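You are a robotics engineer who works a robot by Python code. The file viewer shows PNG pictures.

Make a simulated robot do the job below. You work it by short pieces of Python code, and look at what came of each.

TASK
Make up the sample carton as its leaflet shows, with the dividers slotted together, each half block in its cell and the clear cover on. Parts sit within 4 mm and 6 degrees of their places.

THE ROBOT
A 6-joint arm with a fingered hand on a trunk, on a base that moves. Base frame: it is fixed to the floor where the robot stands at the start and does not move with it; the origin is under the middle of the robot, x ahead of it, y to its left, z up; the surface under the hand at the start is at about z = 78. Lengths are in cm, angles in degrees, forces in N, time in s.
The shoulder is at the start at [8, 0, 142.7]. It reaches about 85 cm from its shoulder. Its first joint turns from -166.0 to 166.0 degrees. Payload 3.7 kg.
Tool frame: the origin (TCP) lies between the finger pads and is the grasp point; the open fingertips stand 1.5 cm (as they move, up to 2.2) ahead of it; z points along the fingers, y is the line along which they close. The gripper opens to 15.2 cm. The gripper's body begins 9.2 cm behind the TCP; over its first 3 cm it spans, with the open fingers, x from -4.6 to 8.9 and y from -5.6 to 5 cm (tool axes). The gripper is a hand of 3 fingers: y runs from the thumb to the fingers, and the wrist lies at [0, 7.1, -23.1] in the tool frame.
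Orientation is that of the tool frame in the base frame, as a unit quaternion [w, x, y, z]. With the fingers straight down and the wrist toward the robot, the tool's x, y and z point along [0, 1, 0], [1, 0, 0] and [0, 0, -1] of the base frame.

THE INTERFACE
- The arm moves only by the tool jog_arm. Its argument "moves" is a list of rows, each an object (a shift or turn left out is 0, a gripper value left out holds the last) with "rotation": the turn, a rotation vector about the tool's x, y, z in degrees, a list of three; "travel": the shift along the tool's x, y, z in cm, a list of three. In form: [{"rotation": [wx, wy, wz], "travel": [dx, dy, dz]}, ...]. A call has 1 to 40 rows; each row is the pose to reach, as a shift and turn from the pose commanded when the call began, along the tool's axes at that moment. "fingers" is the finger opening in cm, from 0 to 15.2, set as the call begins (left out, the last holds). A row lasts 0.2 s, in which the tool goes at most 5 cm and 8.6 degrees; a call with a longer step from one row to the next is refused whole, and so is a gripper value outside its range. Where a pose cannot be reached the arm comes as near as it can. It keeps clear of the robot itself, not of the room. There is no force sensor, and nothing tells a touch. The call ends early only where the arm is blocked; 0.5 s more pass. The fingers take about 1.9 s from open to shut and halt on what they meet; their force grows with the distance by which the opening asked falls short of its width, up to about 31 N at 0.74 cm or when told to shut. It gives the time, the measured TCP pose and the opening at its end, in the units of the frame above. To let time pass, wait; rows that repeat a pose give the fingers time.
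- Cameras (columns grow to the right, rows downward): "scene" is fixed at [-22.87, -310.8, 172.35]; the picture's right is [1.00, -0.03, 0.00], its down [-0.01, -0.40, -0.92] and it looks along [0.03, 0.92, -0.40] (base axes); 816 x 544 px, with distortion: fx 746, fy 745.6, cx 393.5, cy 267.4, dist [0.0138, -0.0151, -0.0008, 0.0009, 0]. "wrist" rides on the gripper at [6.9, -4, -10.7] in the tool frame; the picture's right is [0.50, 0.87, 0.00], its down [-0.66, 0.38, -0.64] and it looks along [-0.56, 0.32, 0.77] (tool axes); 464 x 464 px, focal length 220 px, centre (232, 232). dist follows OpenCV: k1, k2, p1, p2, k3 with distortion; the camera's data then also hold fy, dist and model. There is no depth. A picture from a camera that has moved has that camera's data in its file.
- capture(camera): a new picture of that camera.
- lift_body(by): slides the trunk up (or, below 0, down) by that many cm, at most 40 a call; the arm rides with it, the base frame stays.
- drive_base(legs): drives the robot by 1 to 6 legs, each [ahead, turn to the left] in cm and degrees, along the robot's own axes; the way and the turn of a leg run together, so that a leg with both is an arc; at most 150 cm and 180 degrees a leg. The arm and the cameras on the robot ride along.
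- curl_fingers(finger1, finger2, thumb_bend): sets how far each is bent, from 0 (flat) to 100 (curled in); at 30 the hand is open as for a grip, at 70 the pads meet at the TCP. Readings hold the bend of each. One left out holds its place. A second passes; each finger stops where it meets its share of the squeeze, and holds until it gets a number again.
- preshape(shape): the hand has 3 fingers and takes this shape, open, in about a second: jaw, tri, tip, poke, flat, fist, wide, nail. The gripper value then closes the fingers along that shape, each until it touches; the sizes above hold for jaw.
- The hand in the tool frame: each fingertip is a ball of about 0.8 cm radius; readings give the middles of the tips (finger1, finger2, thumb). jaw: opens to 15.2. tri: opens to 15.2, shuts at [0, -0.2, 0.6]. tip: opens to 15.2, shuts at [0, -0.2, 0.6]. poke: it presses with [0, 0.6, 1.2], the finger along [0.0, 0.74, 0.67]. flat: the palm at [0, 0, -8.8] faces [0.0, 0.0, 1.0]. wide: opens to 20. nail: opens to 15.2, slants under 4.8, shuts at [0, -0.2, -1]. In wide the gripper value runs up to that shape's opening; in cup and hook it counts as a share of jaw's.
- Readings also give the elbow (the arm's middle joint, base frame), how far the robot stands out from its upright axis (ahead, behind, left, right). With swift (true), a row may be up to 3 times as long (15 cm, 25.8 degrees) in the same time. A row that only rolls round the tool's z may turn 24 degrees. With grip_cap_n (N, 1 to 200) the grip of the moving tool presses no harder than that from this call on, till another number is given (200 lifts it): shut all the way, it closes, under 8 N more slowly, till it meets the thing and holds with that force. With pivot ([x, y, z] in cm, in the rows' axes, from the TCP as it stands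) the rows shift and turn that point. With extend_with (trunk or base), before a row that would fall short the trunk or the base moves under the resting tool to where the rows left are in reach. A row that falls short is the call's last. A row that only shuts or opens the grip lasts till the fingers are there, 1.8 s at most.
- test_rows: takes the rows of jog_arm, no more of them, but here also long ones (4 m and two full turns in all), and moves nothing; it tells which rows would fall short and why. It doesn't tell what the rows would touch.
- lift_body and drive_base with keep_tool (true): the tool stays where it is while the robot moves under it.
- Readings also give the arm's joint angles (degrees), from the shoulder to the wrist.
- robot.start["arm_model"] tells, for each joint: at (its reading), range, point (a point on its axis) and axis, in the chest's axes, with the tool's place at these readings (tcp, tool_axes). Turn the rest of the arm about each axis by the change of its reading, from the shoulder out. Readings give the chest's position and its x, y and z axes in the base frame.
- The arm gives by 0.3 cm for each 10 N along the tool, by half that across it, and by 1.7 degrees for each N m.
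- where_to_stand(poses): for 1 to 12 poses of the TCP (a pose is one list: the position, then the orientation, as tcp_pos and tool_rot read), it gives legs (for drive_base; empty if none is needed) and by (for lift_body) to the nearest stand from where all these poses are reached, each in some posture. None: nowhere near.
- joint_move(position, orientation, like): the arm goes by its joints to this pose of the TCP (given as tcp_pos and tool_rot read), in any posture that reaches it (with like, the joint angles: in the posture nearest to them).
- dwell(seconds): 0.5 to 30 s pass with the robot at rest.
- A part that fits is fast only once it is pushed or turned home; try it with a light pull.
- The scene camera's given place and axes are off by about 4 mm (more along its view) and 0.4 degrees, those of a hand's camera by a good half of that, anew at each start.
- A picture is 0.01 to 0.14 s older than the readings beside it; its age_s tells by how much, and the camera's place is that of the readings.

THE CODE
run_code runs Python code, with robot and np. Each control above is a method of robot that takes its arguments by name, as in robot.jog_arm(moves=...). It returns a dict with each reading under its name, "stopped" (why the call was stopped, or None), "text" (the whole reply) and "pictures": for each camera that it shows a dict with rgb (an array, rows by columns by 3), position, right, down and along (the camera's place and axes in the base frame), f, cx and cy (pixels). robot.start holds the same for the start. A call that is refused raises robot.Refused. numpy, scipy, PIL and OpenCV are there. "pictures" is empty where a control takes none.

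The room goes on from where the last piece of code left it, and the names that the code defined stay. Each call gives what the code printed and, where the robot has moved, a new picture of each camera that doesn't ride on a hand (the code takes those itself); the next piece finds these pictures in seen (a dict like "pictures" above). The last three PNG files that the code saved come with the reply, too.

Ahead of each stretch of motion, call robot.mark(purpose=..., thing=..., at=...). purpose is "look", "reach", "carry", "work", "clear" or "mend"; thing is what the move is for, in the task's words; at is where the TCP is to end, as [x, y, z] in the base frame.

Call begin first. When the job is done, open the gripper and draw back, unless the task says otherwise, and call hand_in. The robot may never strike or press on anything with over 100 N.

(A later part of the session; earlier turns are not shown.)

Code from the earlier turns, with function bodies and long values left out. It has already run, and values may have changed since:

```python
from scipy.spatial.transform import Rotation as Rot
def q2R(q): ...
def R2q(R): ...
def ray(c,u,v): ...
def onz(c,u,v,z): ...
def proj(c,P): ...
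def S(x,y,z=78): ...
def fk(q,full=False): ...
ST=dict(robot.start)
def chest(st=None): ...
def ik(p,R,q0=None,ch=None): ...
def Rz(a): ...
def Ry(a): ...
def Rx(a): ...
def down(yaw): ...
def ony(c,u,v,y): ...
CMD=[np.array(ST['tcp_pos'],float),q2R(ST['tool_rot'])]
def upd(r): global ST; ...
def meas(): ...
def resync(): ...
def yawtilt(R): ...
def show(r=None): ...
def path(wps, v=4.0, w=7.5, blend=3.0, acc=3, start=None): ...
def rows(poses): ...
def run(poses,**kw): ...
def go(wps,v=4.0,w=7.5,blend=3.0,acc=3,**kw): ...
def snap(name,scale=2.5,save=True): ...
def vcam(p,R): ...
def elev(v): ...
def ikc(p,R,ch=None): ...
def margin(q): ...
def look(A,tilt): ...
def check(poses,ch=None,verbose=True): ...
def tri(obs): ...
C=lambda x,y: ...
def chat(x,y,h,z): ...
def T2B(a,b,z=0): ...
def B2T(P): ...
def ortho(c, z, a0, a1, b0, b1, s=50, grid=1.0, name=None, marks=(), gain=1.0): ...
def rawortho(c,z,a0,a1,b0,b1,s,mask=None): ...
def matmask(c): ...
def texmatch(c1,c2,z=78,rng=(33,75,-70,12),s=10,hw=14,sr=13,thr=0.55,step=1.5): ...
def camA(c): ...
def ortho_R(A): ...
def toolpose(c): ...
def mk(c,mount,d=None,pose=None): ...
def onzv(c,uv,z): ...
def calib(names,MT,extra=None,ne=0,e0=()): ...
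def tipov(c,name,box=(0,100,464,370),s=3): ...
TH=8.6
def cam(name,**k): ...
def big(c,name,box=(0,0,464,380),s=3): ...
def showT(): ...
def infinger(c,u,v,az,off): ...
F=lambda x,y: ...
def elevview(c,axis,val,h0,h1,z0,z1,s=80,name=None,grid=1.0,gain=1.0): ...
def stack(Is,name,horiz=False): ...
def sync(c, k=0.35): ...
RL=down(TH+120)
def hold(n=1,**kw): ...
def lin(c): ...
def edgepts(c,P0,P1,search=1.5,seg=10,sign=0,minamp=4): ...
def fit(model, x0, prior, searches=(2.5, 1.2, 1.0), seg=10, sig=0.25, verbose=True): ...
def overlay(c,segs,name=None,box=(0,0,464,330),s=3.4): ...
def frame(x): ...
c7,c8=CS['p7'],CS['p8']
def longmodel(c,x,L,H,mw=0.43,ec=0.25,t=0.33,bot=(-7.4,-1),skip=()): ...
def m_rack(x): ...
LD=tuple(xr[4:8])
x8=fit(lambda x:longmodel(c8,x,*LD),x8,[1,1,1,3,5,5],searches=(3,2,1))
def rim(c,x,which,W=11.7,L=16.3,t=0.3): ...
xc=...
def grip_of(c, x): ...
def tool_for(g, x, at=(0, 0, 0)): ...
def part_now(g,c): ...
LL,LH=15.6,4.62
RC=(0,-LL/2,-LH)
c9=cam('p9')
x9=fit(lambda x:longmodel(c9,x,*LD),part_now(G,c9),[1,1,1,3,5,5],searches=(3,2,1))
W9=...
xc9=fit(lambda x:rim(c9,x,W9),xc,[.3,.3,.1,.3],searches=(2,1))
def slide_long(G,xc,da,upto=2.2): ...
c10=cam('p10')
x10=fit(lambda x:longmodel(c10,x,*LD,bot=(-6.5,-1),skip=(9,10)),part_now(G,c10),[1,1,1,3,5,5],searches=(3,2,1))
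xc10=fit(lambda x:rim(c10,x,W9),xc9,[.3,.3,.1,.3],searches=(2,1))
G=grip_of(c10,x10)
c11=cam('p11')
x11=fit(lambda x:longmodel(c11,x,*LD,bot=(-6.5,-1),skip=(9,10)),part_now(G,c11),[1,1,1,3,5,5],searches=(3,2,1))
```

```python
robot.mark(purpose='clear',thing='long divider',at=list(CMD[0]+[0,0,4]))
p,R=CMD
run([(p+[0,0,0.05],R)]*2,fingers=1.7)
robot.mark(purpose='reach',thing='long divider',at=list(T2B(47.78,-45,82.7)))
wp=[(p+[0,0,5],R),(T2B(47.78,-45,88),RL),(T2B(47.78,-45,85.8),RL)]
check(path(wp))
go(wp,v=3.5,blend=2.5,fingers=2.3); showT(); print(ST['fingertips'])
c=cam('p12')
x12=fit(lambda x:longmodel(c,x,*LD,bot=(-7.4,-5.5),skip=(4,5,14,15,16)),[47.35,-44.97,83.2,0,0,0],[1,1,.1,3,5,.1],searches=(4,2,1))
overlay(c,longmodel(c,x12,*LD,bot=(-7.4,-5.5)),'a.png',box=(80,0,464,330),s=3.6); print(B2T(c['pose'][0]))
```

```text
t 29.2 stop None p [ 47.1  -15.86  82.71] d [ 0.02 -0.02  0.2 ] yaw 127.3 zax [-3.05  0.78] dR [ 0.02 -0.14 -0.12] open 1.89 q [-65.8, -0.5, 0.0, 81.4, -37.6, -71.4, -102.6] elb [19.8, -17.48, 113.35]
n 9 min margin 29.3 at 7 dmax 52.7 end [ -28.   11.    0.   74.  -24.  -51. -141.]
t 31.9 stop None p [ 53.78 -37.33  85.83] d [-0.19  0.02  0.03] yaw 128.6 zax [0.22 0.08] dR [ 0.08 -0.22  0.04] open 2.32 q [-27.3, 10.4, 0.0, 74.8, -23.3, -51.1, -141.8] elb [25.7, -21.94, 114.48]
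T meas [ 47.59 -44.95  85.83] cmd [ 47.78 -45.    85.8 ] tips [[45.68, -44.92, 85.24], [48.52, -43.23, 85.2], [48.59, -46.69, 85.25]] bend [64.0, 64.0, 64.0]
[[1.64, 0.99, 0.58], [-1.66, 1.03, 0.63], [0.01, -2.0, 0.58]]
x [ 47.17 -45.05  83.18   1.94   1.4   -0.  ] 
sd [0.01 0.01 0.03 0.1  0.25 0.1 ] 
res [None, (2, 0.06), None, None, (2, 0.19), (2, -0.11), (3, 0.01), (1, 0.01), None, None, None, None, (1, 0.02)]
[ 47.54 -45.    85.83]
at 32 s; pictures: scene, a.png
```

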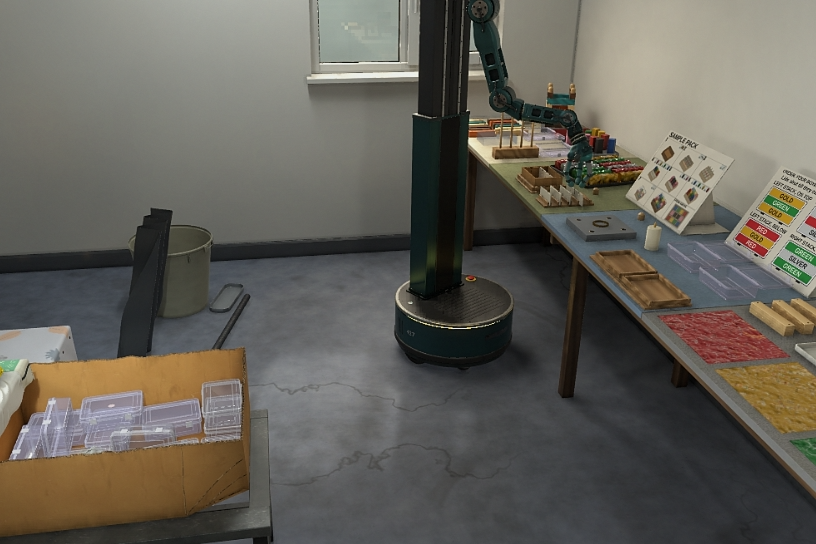

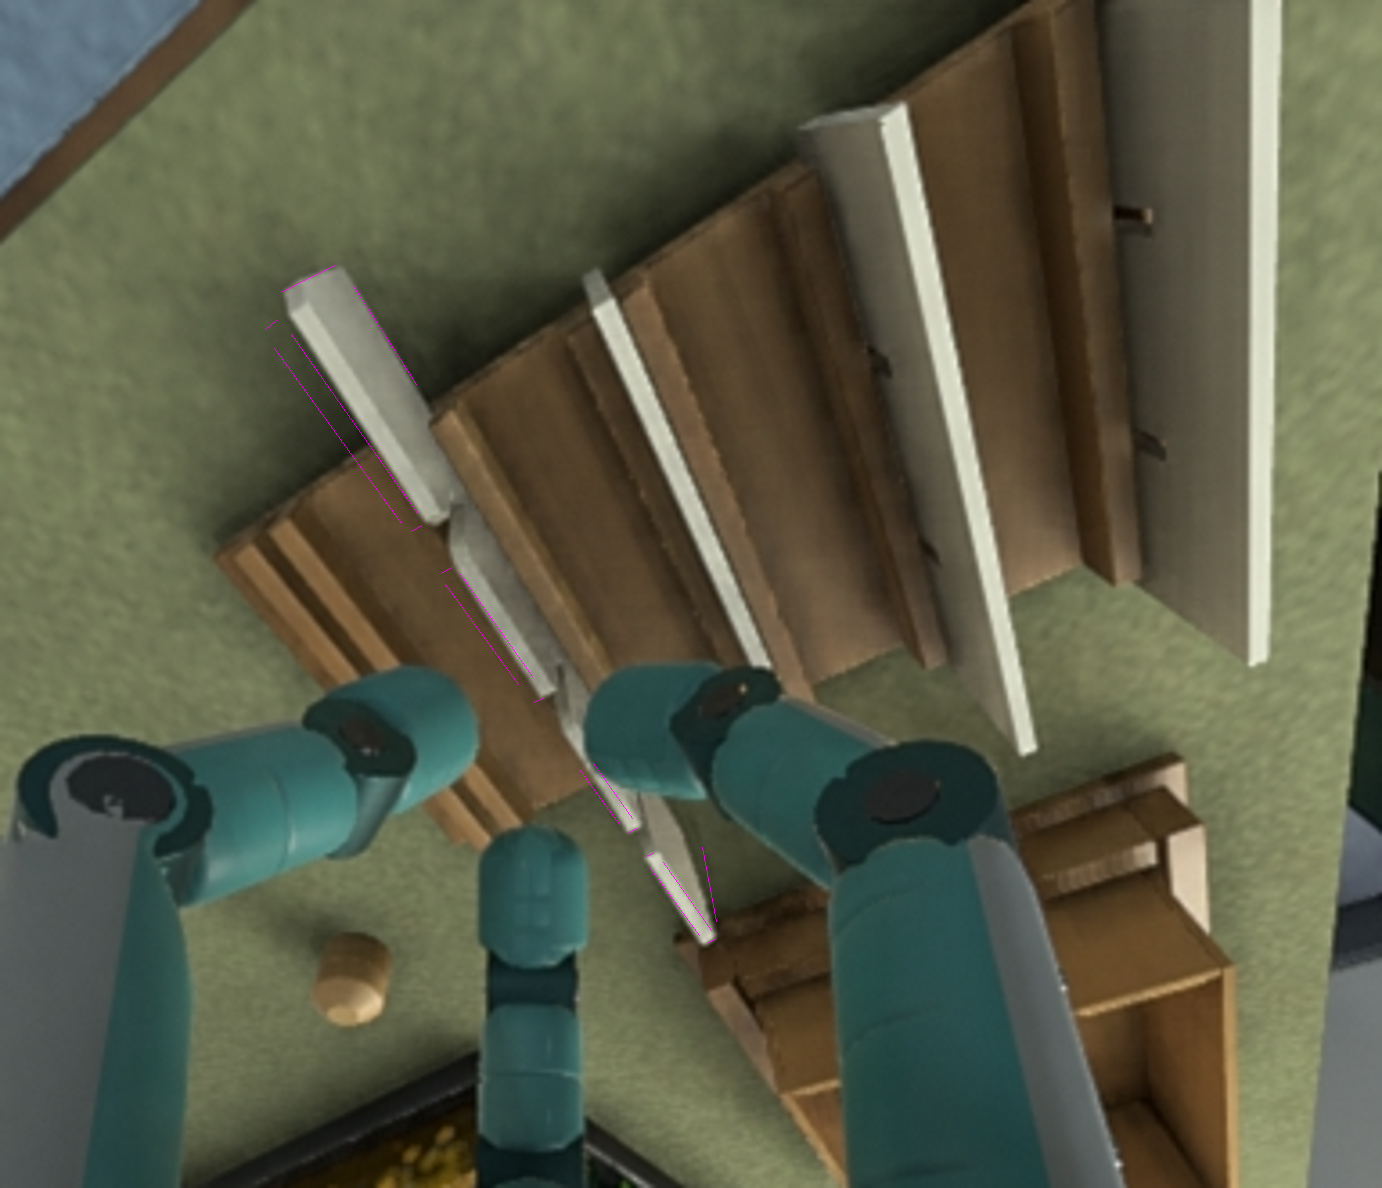

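```python
x12=fit(lambda x:longmodel(c,x,*LD,bot=(-7.4,-5.5),skip=(4,5,14,15,16)),[46.92,-45.0,83.2,0,-3.5,0],[1,1,.1,3,5,.1],searches=(2.5,2,1))
overlay(c,longmodel(c,x12,*LD,bot=(-7.4,-5.5)),'a.png',box=(80,0,464,330),s=3.6); print(B2T(c['pose'][0]))
ortho(c,83.2,38,50,-54,-36,s=60,name='b.png')
```

```text
x [ 46.98 -45.01  83.13  -0.06  -3.94   0.05] 
sd [0.01 0.01 0.03 0.05 0.14 0.11] 
res [(6, -0.09), (6, 0.07), (3, -0.09), (3, 0.07), (2, 0.11), (2, 0.01), (3, 0.01), (1, 0.03), (2, 0.07), (1, -0.1), None, (1, 0.74), (1, -0.11)]
[ 47.54 -45.    85.83]
at 32 s; pictures: a.png, b.png
```

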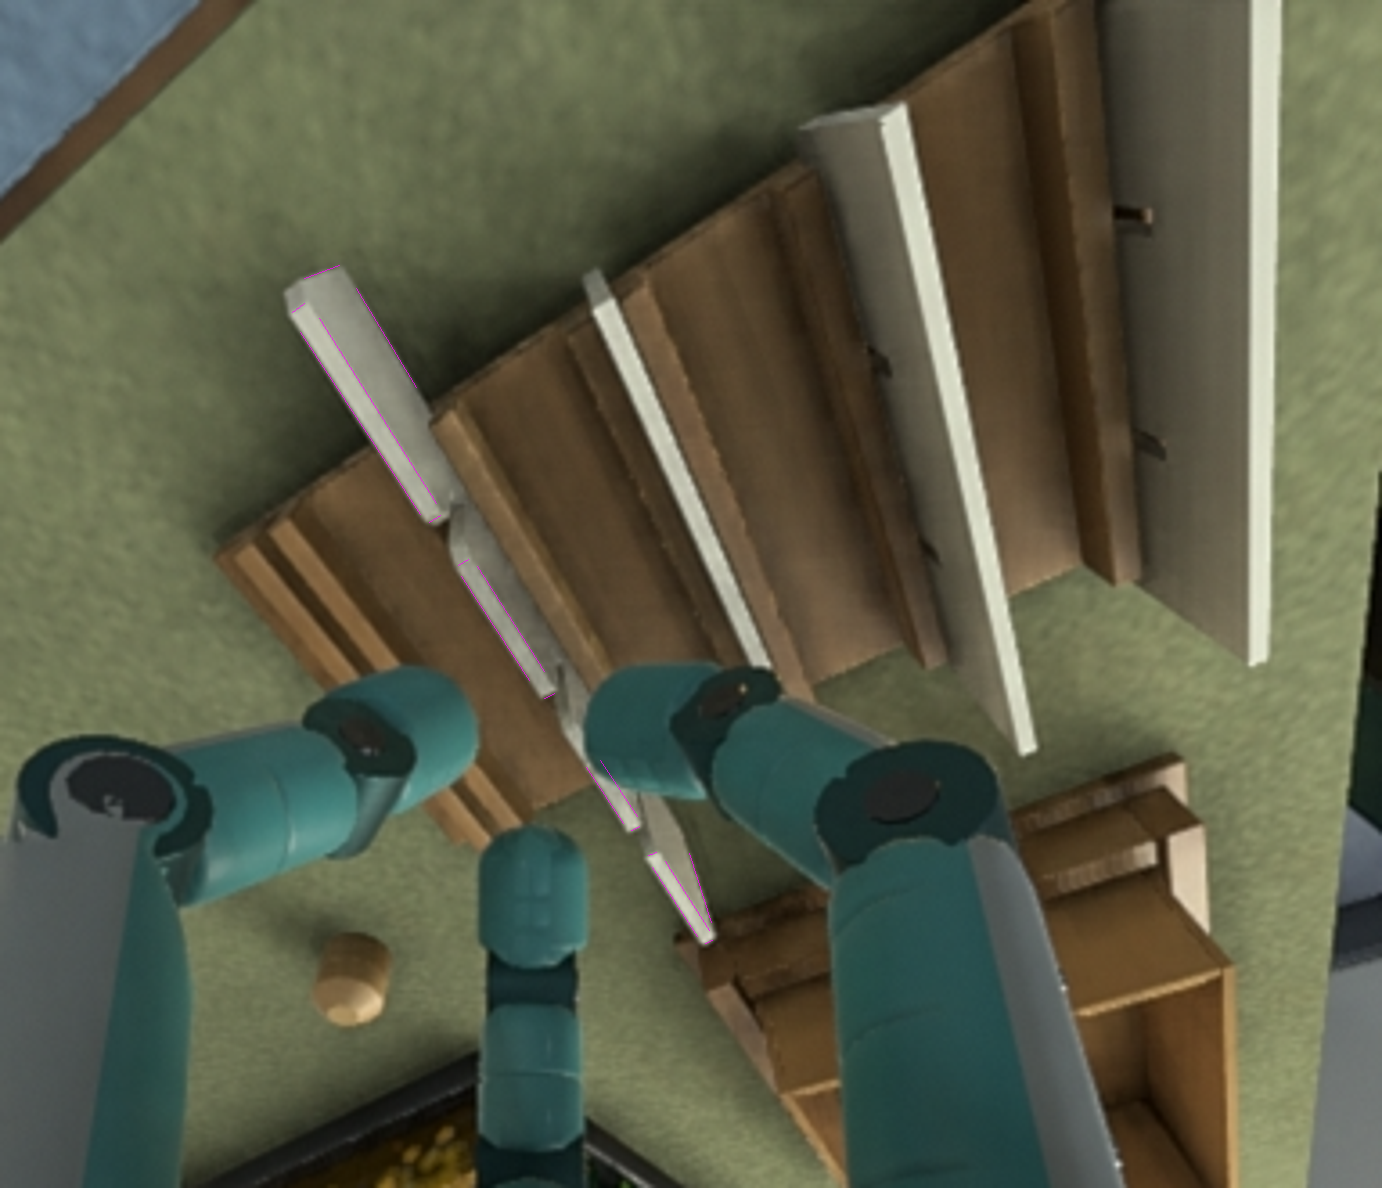

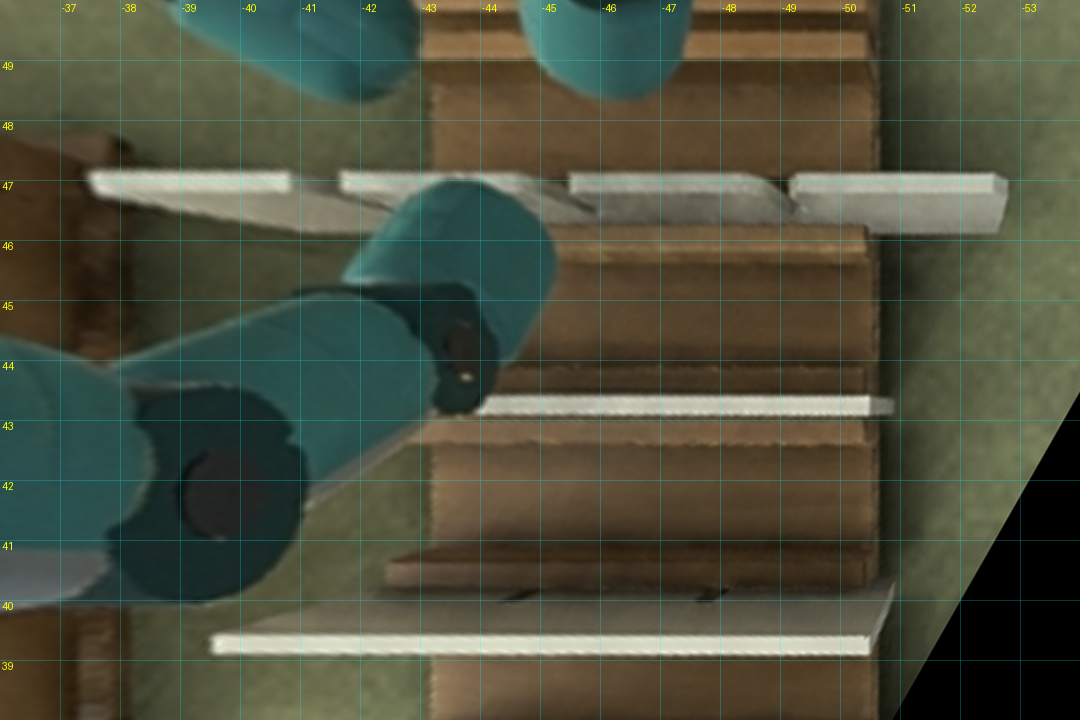

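```python
sync(c,0.5)
go([(T2B(47.68,-45.05,82.7),RL)],v=1.2)
hold(1,fingers=0,grip_cap_n=12); showT(); print(ST['fingertips'])
if ST['opening']<0.5:
    robot.mark(purpose='carry',thing='long divider',at=list(T2B(40.4,-22.6,82.7)))
    wp=[(T2B(47.68,-45.05,90.3),RL),(T2B(40.4,-22.6,89.6),RL)]
    go(wp,v=3,blend=2.5); showT(); print(ST['fingertips'])
    c13=cam('p13'); big(c13,'a.png')
```

```text
t 33.2 stop None p [ 54.24 -37.28  82.74] d [0.36 0.13 0.04] yaw 128.6 zax [0.22 0.08] dR [ 0.08 -0.22  0.04] open 2.32 q [-27.5, 12.6, 0.0, 64.4, -26.7, -43.8, -136.9] elb [26.51, -22.38, 115.0]
t 34.5 stop None p [ 54.11 -37.24  82.75] d [0.23 0.17 0.05] yaw 128.6 zax [0.22 0.08] dR [ 0.08 -0.22  0.04] open 0.18 q [-27.5, 12.5, 0.0, 64.7, -26.6, -43.9, -137.0] elb [26.65, -22.62, 115.04]
T meas [ 47.93 -44.91  82.75] cmd [ 47.68 -45.05  82.7 ] tips [[46.62, -44.97, 81.97], [48.36, -44.21, 82.03], [48.41, -45.76, 82.08]] bend [67.0, 70.0, 69.0]
[[1.17, 0.61, 0.77], [-0.72, 0.39, 0.72], [0.01, -0.97, 0.67]]
t 37.6 stop None p [ 43.54 -16.    89.6 ] d [0.21 0.3  0.  ] yaw 128.6 zax [ 0.25 -0.03] dR [-0.03 -0.25  0.04] open 0.18 q [-68.9, -10.5, 0.0, 106.5, -37.9, -82.1, -108.7] elb [13.9, -19.13, 113.42]
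T meas [ 40.66 -22.33  89.6 ] cmd [ 40.4 -22.6  89.6] tips [[39.65, -22.4, 88.98], [41.0, -21.65, 89.08], [41.01, -22.96, 89.01]] bend [69.0, 71.0, 70.0]
[[0.91, 0.45, 0.62], [-0.63, 0.42, 0.52], [0.01, -0.72, 0.59]]
at 38 s; pictures: scene, a.png
```

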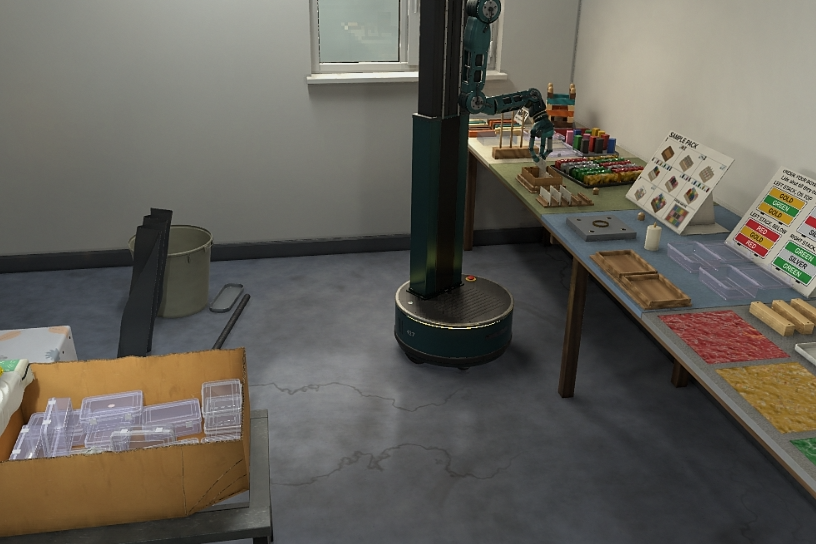

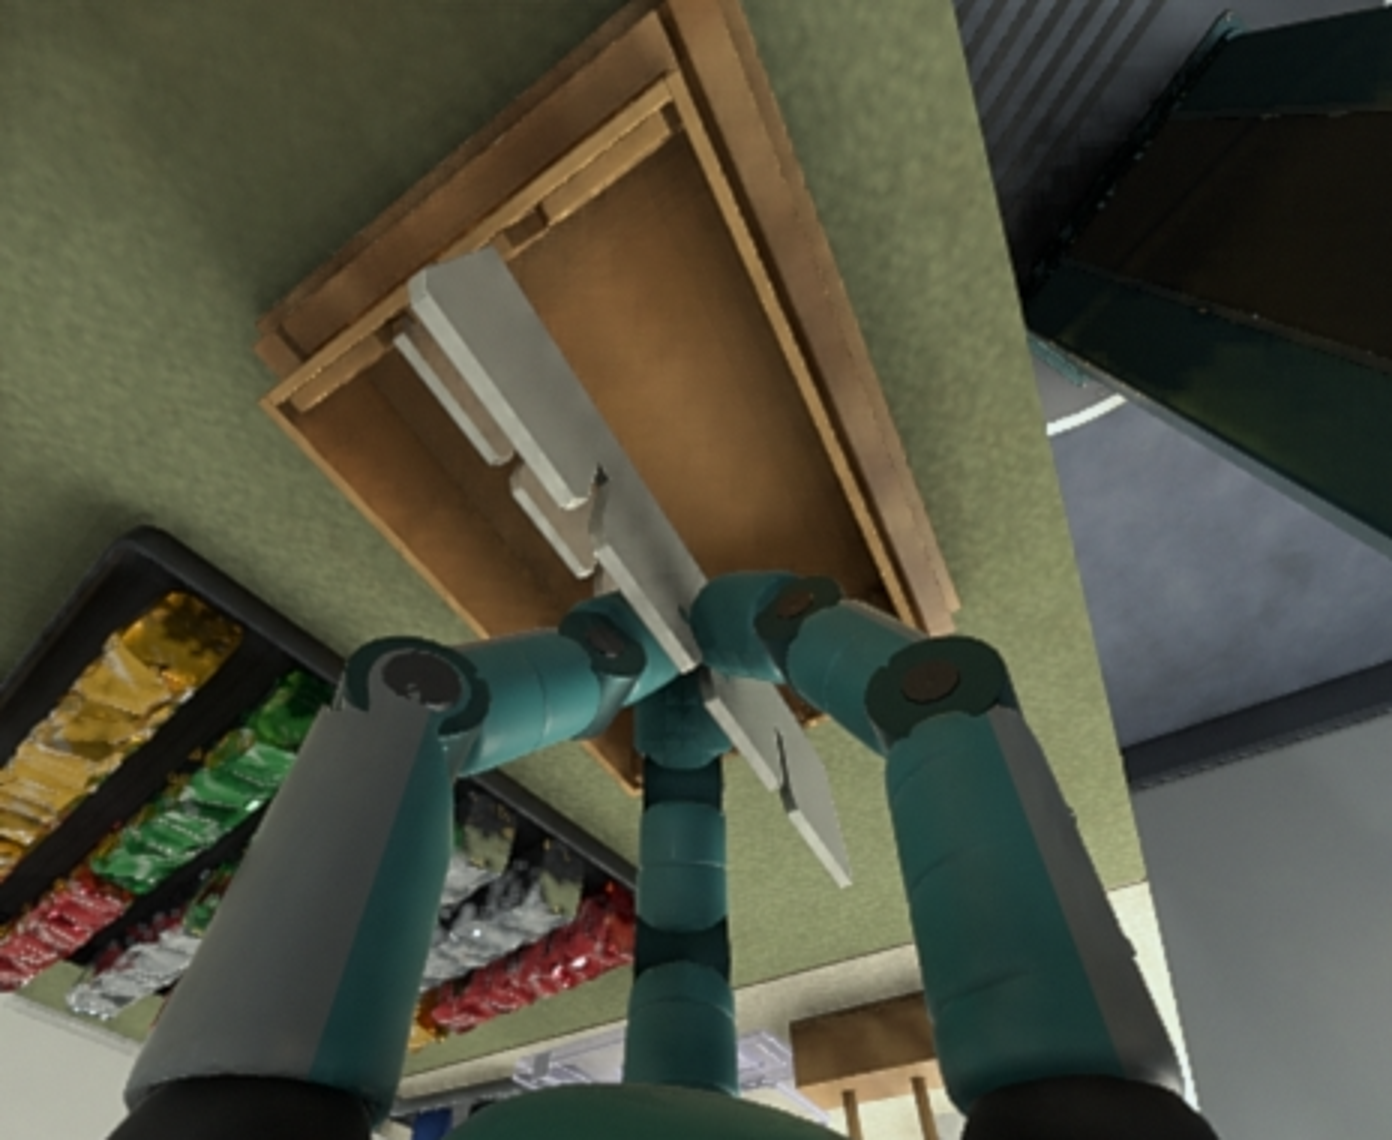

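```python
def fitlong(c,x0,**k): return fit(lambda x:longmodel(c,x,*LD,**k),x0,[1,1,1,3,5,5],searches=(3,2,1))
x13=fitlong(c13,part_now(G,c13)+[0,0,-0.1,0,0,0])
W13=[('far','o',-7.8,1),('far','i',-7.5,1),('near','o',-7.5,5),('near','i',-7.5,4),('right','o',-5.5,-2),('right','i',-5.3,-2.6),('right','o',2,5.5),('right','i',2.6,5.2)]
xc13=fit(lambda x:rim(c13,x,W13),xc10,[.3,.3,.1,.3],searches=(2,1.2,1))
overlay(c13,rim(c13,xc13,W13)+longmodel(c13,x13,*LD),'a.png',box=(80,0,400,310),s=4.2); print(B2T(c13['pose'][0]))
```

```text
x [ 40.25 -22.44  90.19   0.35  -2.1    1.08] 
sd [0.01 0.01 0.01 0.06 0.09 0.13] 
res [(7, -0.26), (7, 0.2), (3, -0.11), (3, 0.19), (2, -0.17), (2, 0.13), (2, -0.18), (2, 0.17), (10, 0.02), (2, -0.12), (2, 0.09), (1, -0.03), (1, -0.53), (1, -0.03), (1, 0.35), (1, 0.02), (1, -0.09), (1, -0.02)]
x [ 41.93 -22.49  83.63  -0.01] 
sd [0.   0.   0.01 0.04] 
res [(10, -0.1), (10, 0.1), (17, -0.1), (16, 0.11), (6, -0.05), (4, 0.06), (4, -0.15), (3, 0.16)]
[ 40.61 -22.45  89.63]
at 38 s; pictures: a.png
```

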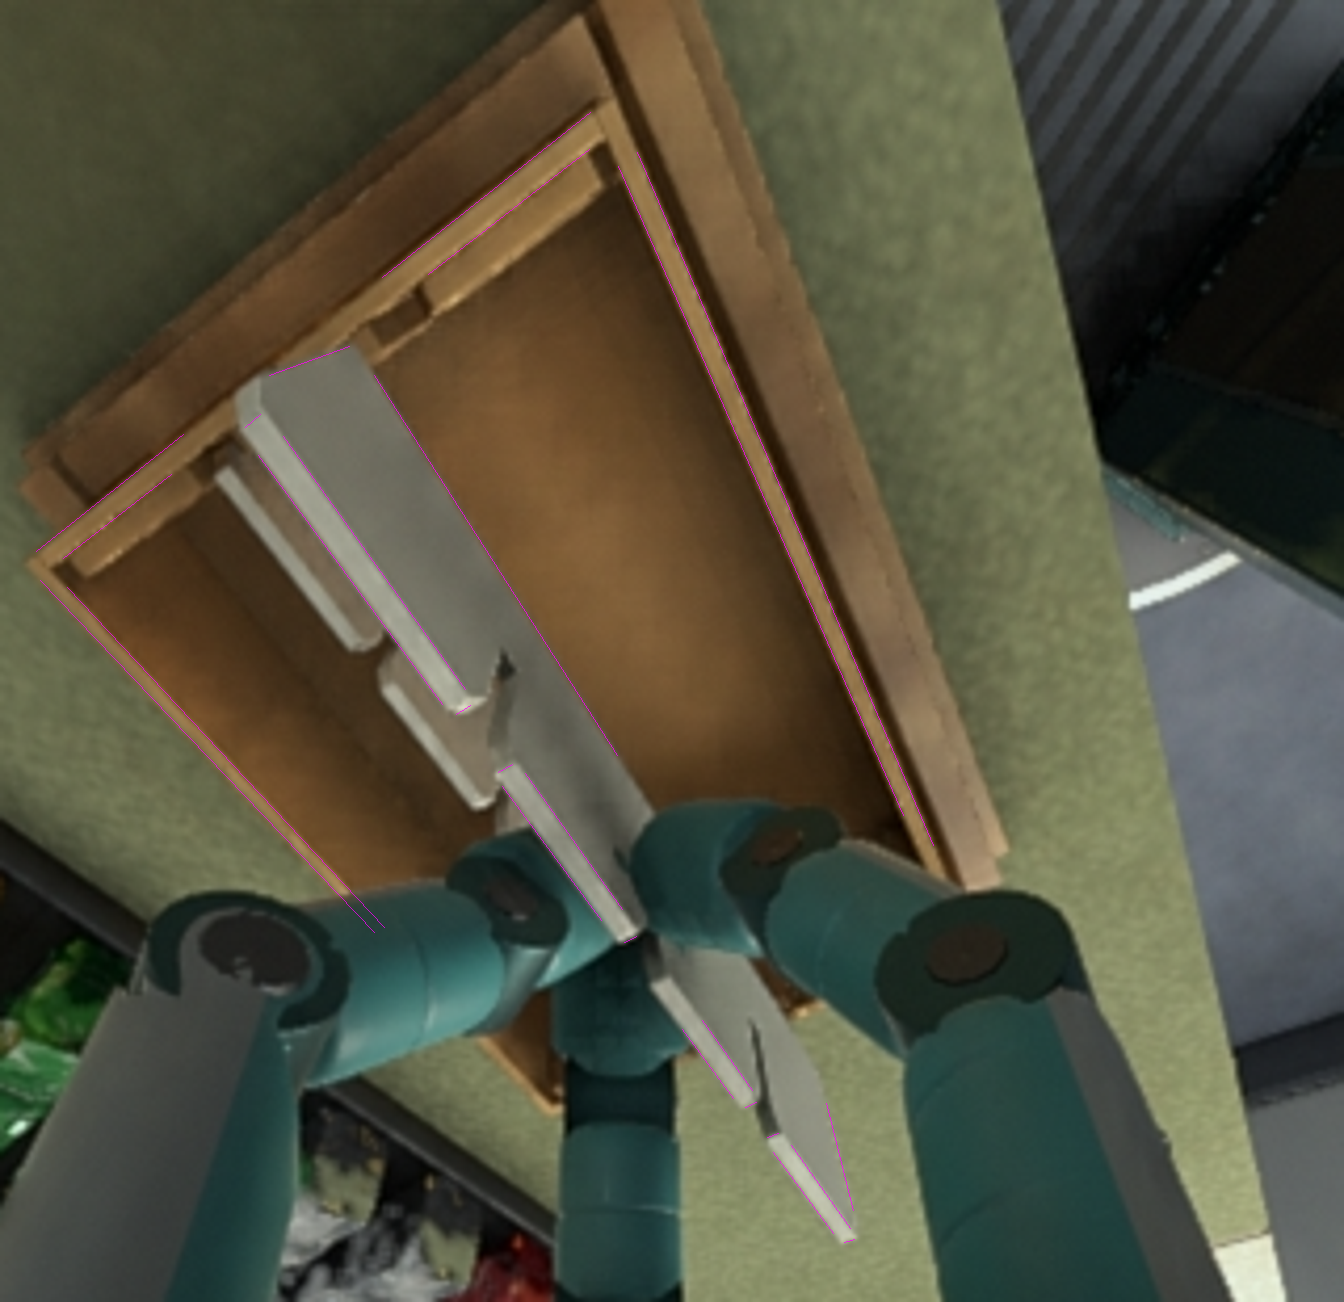

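```python
G=grip_of(c13,x13); sync(c13,1)
go([tool_for(G,[xc13[0]-1.9,xc13[1]-7.85+0.13,xc13[2]+0.4,xc13[3],0,2.4],RC)],v=1.0,w=3); showT()
c14=cam('p14'); x14=fitlong(c14,part_now(G,c14))
W14=[('far','o',-7.8,0),('far','i',-7.5,0),('near','o',-7.5,4),('near','i',-7.5,3),('right','o',-5.5,-2.5),('right','i',-5.3,-2.6),('right','o',2,5.5),('right','i',2.6,5.2)]
xc14=fit(lambda x:rim(c14,x,W14),xc13,[.3,.3,.1,.3],searches=(2,1.2,1))
print('pred',part_now(G,c14),'corners rel',B2T(frame(x14)[0](*RC))-xc14[:3],B2T(frame(x14)[0](0,LL/2,-LH))-xc14[:3])
overlay(c14,rim(c14,xc14,W14)+longmodel(c14,x14,*LD),'a.png',box=(80,0,400,310),s=4.2)
```

```text
t 38.5 stop None p [ 43.39 -16.38  88.45] d [ 0.09 -0.06  0.05] yaw 128.2 zax [-1.97  1.14] dR [ 0.18 -0.02 -0.19] open 0.18 q [-66.7, -9.5, 0.0, 103.4, -35.7, -81.0, -109.8] elb [14.67, -19.11, 113.57]
T meas [ 40.45 -22.68  88.45] cmd [ 40.37 -22.61  88.4 ] tips [[39.42, -22.73, 87.86], [40.78, -22.0, 87.94], [40.78, -23.3, 87.83]] bend [69.0, 71.0, 70.0]
x [ 40.03 -22.75  88.99  -0.2   -0.12   2.52] 
sd [0.01 0.01 0.02 0.07 0.09 0.18] 
res [(7, -0.24), (7, 0.21), (3, -0.1), (3, 0.1), (2, -0.06), (2, 0.14), (2, -0.22), (2, 0.18), (10, 0.02), (1, -0.39), (2, 0.09), (1, -0.07), (1, -0.8), (1, -0.01), (1, 0.28), (1, 0.41), (1, -0.18), (1, -0.14)]
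x [ 41.88 -22.54  83.7   -0.05] 
sd [0.   0.   0.01 0.04] 
res [(10, -0.03), (9, 0.15), (17, -0.08), (16, 0.08), (5, -0.12), (5, 0.14), (4, -0.18), (3, 0.23)]
pred [ 40.03 -22.75  89.    -0.18  -0.03   2.61] corners rel [-1.87 -7.8   0.34] [-1.81  7.78  1.03]
at 39 s; pictures: scene, a.png
```

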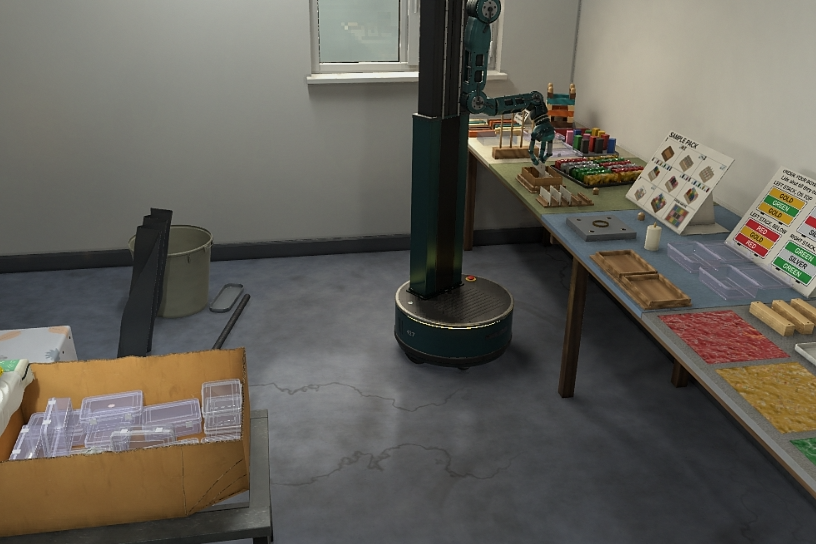

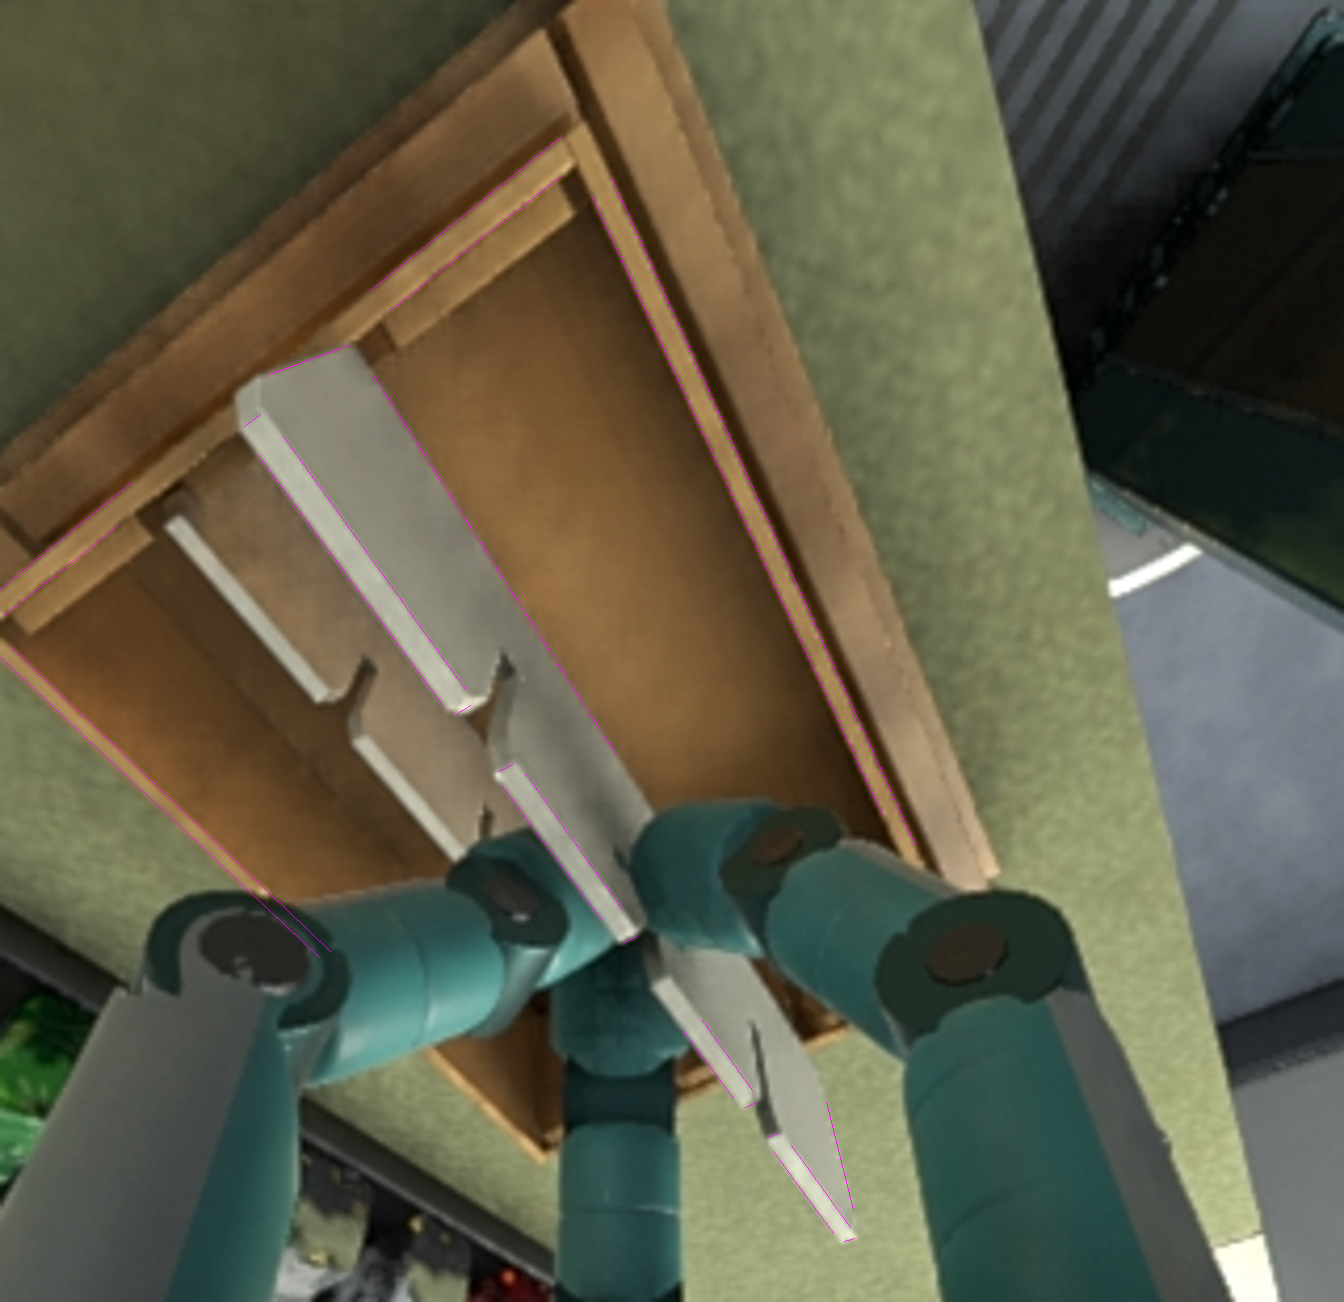

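```python
G=grip_of(c14,x14); sync(c14,1)
run(slide_long(G,xc14,-1.9)); showT()
c15=cam('p15'); x15=fitlong(c15,part_now(G,c15),bot=(-6.5,-1),skip=(9,10))
W15=[('far','o',-6,-1.5),('near','o',-7.5,3),('near','i',-7.5,2),('right','o',-5.5,-2.5),('right','i',-5.3,-2.6),('right','o',1,4.5),('right','i',2.6,4.5)]
xc15=fit(lambda x:rim(c15,x,W15),xc14,[.3,.3,.1,.3],searches=(2,1.2,1))
print('pred',part_now(G,c15))
overlay(c15,rim(c15,xc15,W15)+longmodel(c15,x15,*LD),'a.png',box=(80,0,400,310),s=4.2)
```

```text
t 40.8 stop None p [ 43.29 -16.21  85.51] d [ 0.03  0.06 -0.04] yaw 128.1 zax [-2.01 -1.54] dR [-0.2   0.28 -0.23] open 0.17 q [-69.5, -8.3, 0.0, 95.5, -39.3, -78.1, -104.0] elb [15.43, -19.01, 113.21]
T meas [ 40.38 -22.5   85.51] cmd [ 40.34 -22.56  85.55] tips [[39.34, -22.57, 84.93], [40.7, -21.84, 84.96], [40.7, -23.15, 84.92]] bend [69.0, 71.0, 70.0]
x [ 39.98 -22.6   86.04  -0.01  -0.88  -0.1 ] 
sd [0.01 0.01 0.02 0.08 0.17 0.21] 
res [(7, -0.08), (7, 0.1), (3, -0.12), (3, 0.03), (2, 0.05), (2, -0.0), (2, -0.15), (2, 0.1), (5, 0.29), (1, 0.12), (1, -0.83), (1, -0.03), (1, 0.38), (1, 0.12), (1, -0.17), (1, -0.04)]
x [ 41.94 -22.64  83.62  -0.04] 
sd [0.   0.   0.01 0.04] 
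res [(6, 0.11), (18, -0.05), (17, 0.05), (6, -0.2), (6, 0.17), (5, -0.09), (2, 0.36)]
pred [ 40.   -22.61  86.05  -0.26   0.36  -0.17]
at 41 s; pictures: scene, a.png
```

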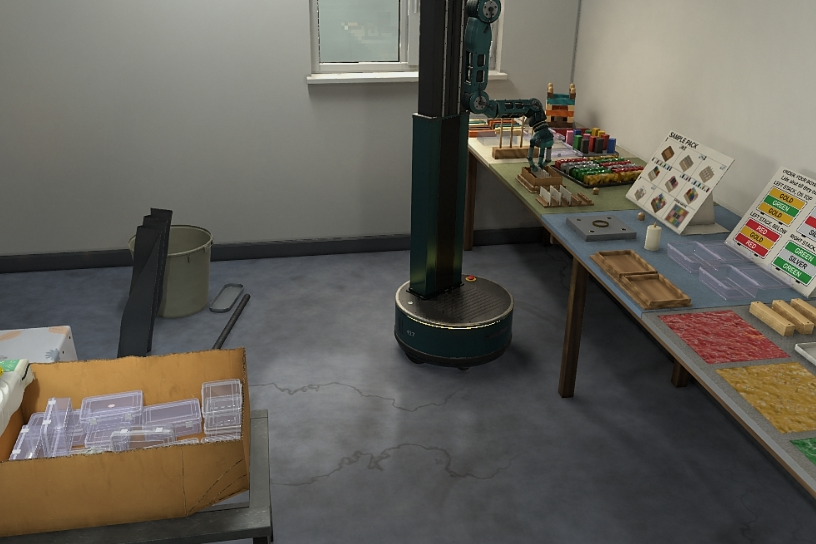

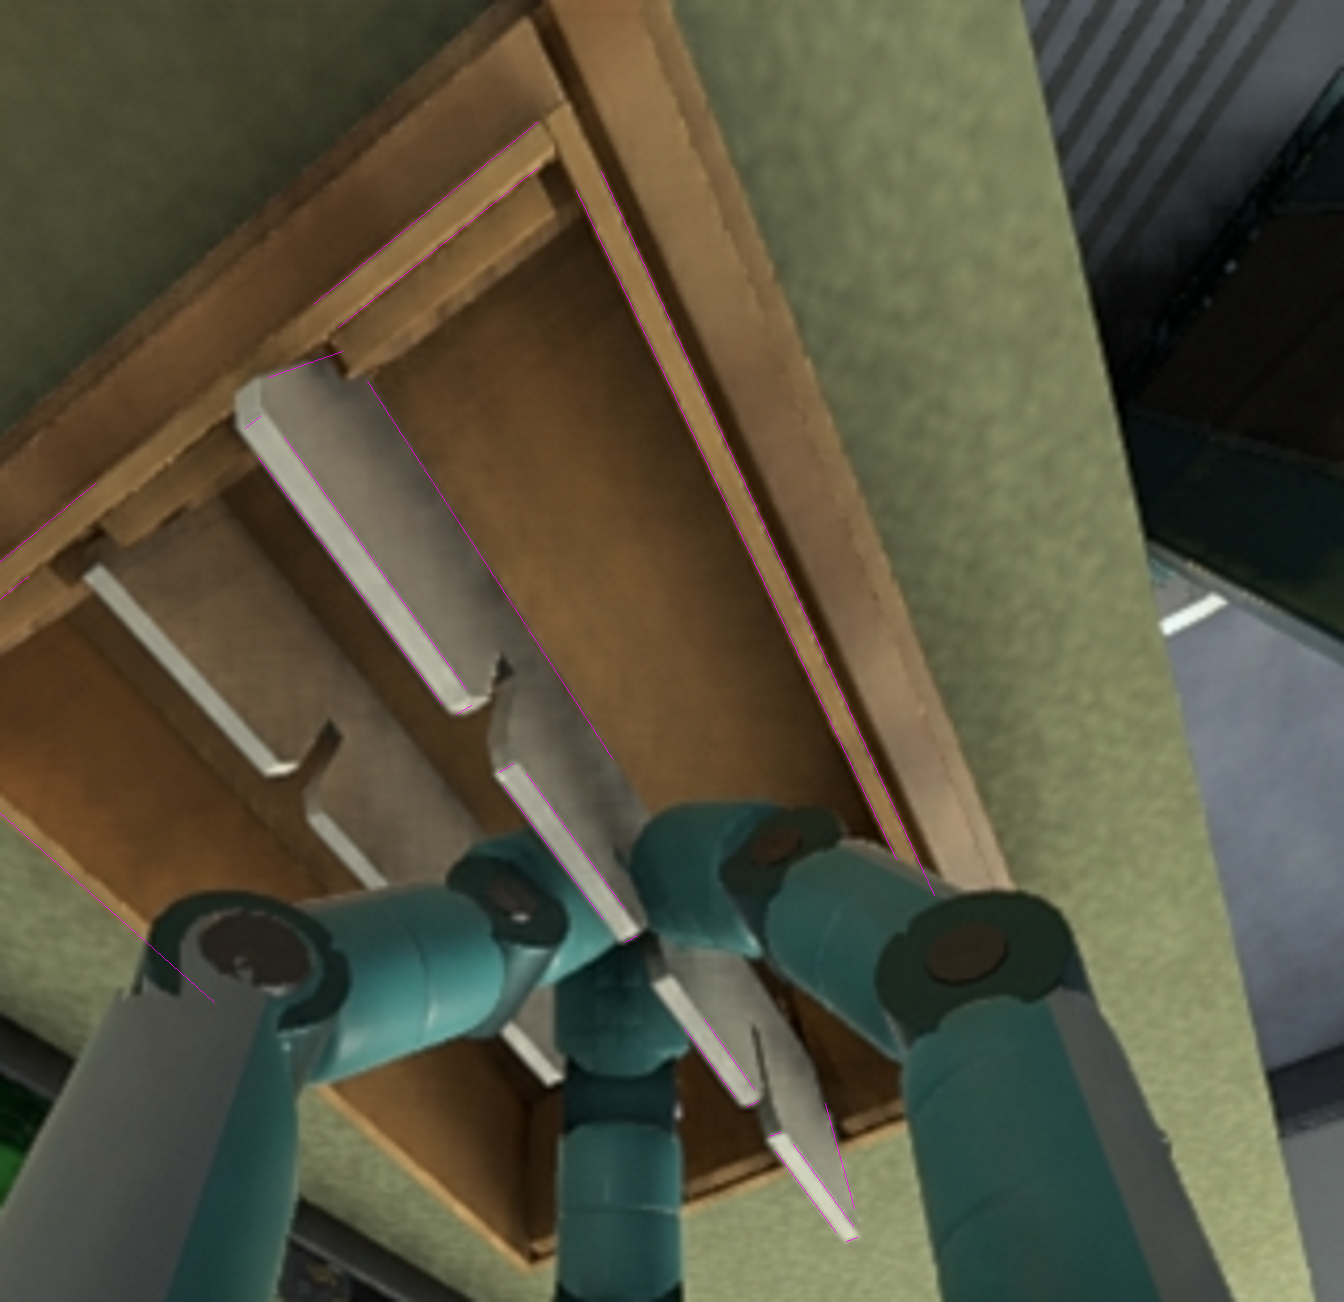

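```python
xp=part_now(G,c15); CMD[0]=c15['pose'][0].copy()
dz=(xc15[2]-0.4)-xp[2]
go([(CMD[0]+T2B(xc15[0]-1.9-xp[0],0,dz),CMD[1])],v=0.8); showT()
c16=cam('p16'); x16=fitlong(c16,part_now(G,c16),bot=(-6.5,-1),skip=(8,9,10))
if x16[2]<83.6:
    robot.mark(purpose='clear',thing='long divider',at=list(CMD[0]+[0,0,4]))
    p,R=CMD
    run([(p+[0,0,0.1],R)]*2,fingers=1.2)
    RS=down(TH+60)
    robot.mark(purpose='reach',thing='short divider',at=list(T2B(42.9,-45,82.9)))
    wp=[(p+[0,0,4.5],R),(T2B(42.9,-45,88),RS),(T2B(42.9,-45,85.8),RS)]
    ps=path(wp,v=3.5,blend=2.5); check(ps)
    run(ps[:2]); run(ps[2:],fingers=2.3); showT(); print(ST['fingertips'])
    c17=cam('p17'); big(c17,'a.png')
    ortho(c17,83.2,34,50,-54,-36,s=60,name='b.png'); print(B2T(c17['pose'][0]))
```

```text
t 42.3 stop None p [ 43.3  -16.18  82.88] d [-0.02  0.16  0.23] yaw 128.1 zax [-2.05 -1.43] dR [-0.1   0.32 -0.24] open 0.18 q [-69.5, -7.1, 0.0, 88.3, -40.3, -73.5, -100.0] elb [15.4, -18.36, 113.28]
T meas [ 40.39 -22.47  82.88] cmd [ 40.39 -22.63  82.65] tips [[39.36, -22.54, 82.3], [40.71, -21.81, 82.33], [40.72, -23.12, 82.29]] bend [69.0, 71.0, 70.0]
x [ 39.99 -22.57  83.42  -0.23   1.1   -0.01] 
sd [0.01 0.01 0.02 0.1  2.26 0.24] 
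res [(7, -0.0), (7, 0.03), (3, -0.15), (4, -0.01), (2, 0.11), (2, -0.01), (2, 0.15), (2, -0.12), (1, 0.04), None, (1, -0.27), (1, 0.19), (1, 0.05), (1, -0.01), (1, -0.05)]
t 43.2 stop None p [ 43.27 -16.17  82.75] d [-0.05  0.17  0.  ] yaw 128.1 zax [-2.16 -1.47] dR [-0.13  0.42 -0.24] open 1.32 q [-69.6, -7.1, 0.0, 88.2, -40.3, -73.4, -99.9] elb [15.4, -18.36, 113.28]
n 12 min margin 26.3 at 9 dmax 53.9 end [-29.  15.   0.  69. -40. -85. -85.]
t 44.1 stop None p [ 43.24 -16.26  86.12] d [-0.13  0.28  0.15] yaw 127.6 zax [-2.02 -1.54] dR [-0.21  0.29 -0.16] open 1.18 q [-69.3, -8.4, 0.0, 96.7, -39.2, -79.1, -104.5] elb [15.19, -18.76, 113.43]
t 46.7 stop None p [ 49.09 -37.82  85.99] d [-0.06  0.26  0.19] yaw 68.6 zax [-0.2  -0.43] dR [-0.43  0.2  -0.03] open 2.26 q [-29.6, 14.2, 0.0, 69.4, -40.6, -86.0, -84.8] elb [27.47, -22.5, 115.37]
T meas [ 42.88 -44.74  85.99] cmd [ 42.9 -45.   85.8] tips [[41.9, -43.11, 85.41], [44.95, -44.69, 85.29], [41.93, -46.35, 85.41]] bend [64.0, 64.0, 64.0]
[[1.66, 0.92, 0.57], [-1.77, 1.08, 0.69], [0.02, -1.87, 0.6]]
[ 42.93 -44.81  85.95]
at 47 s; pictures: scene, a.png, b.png
```

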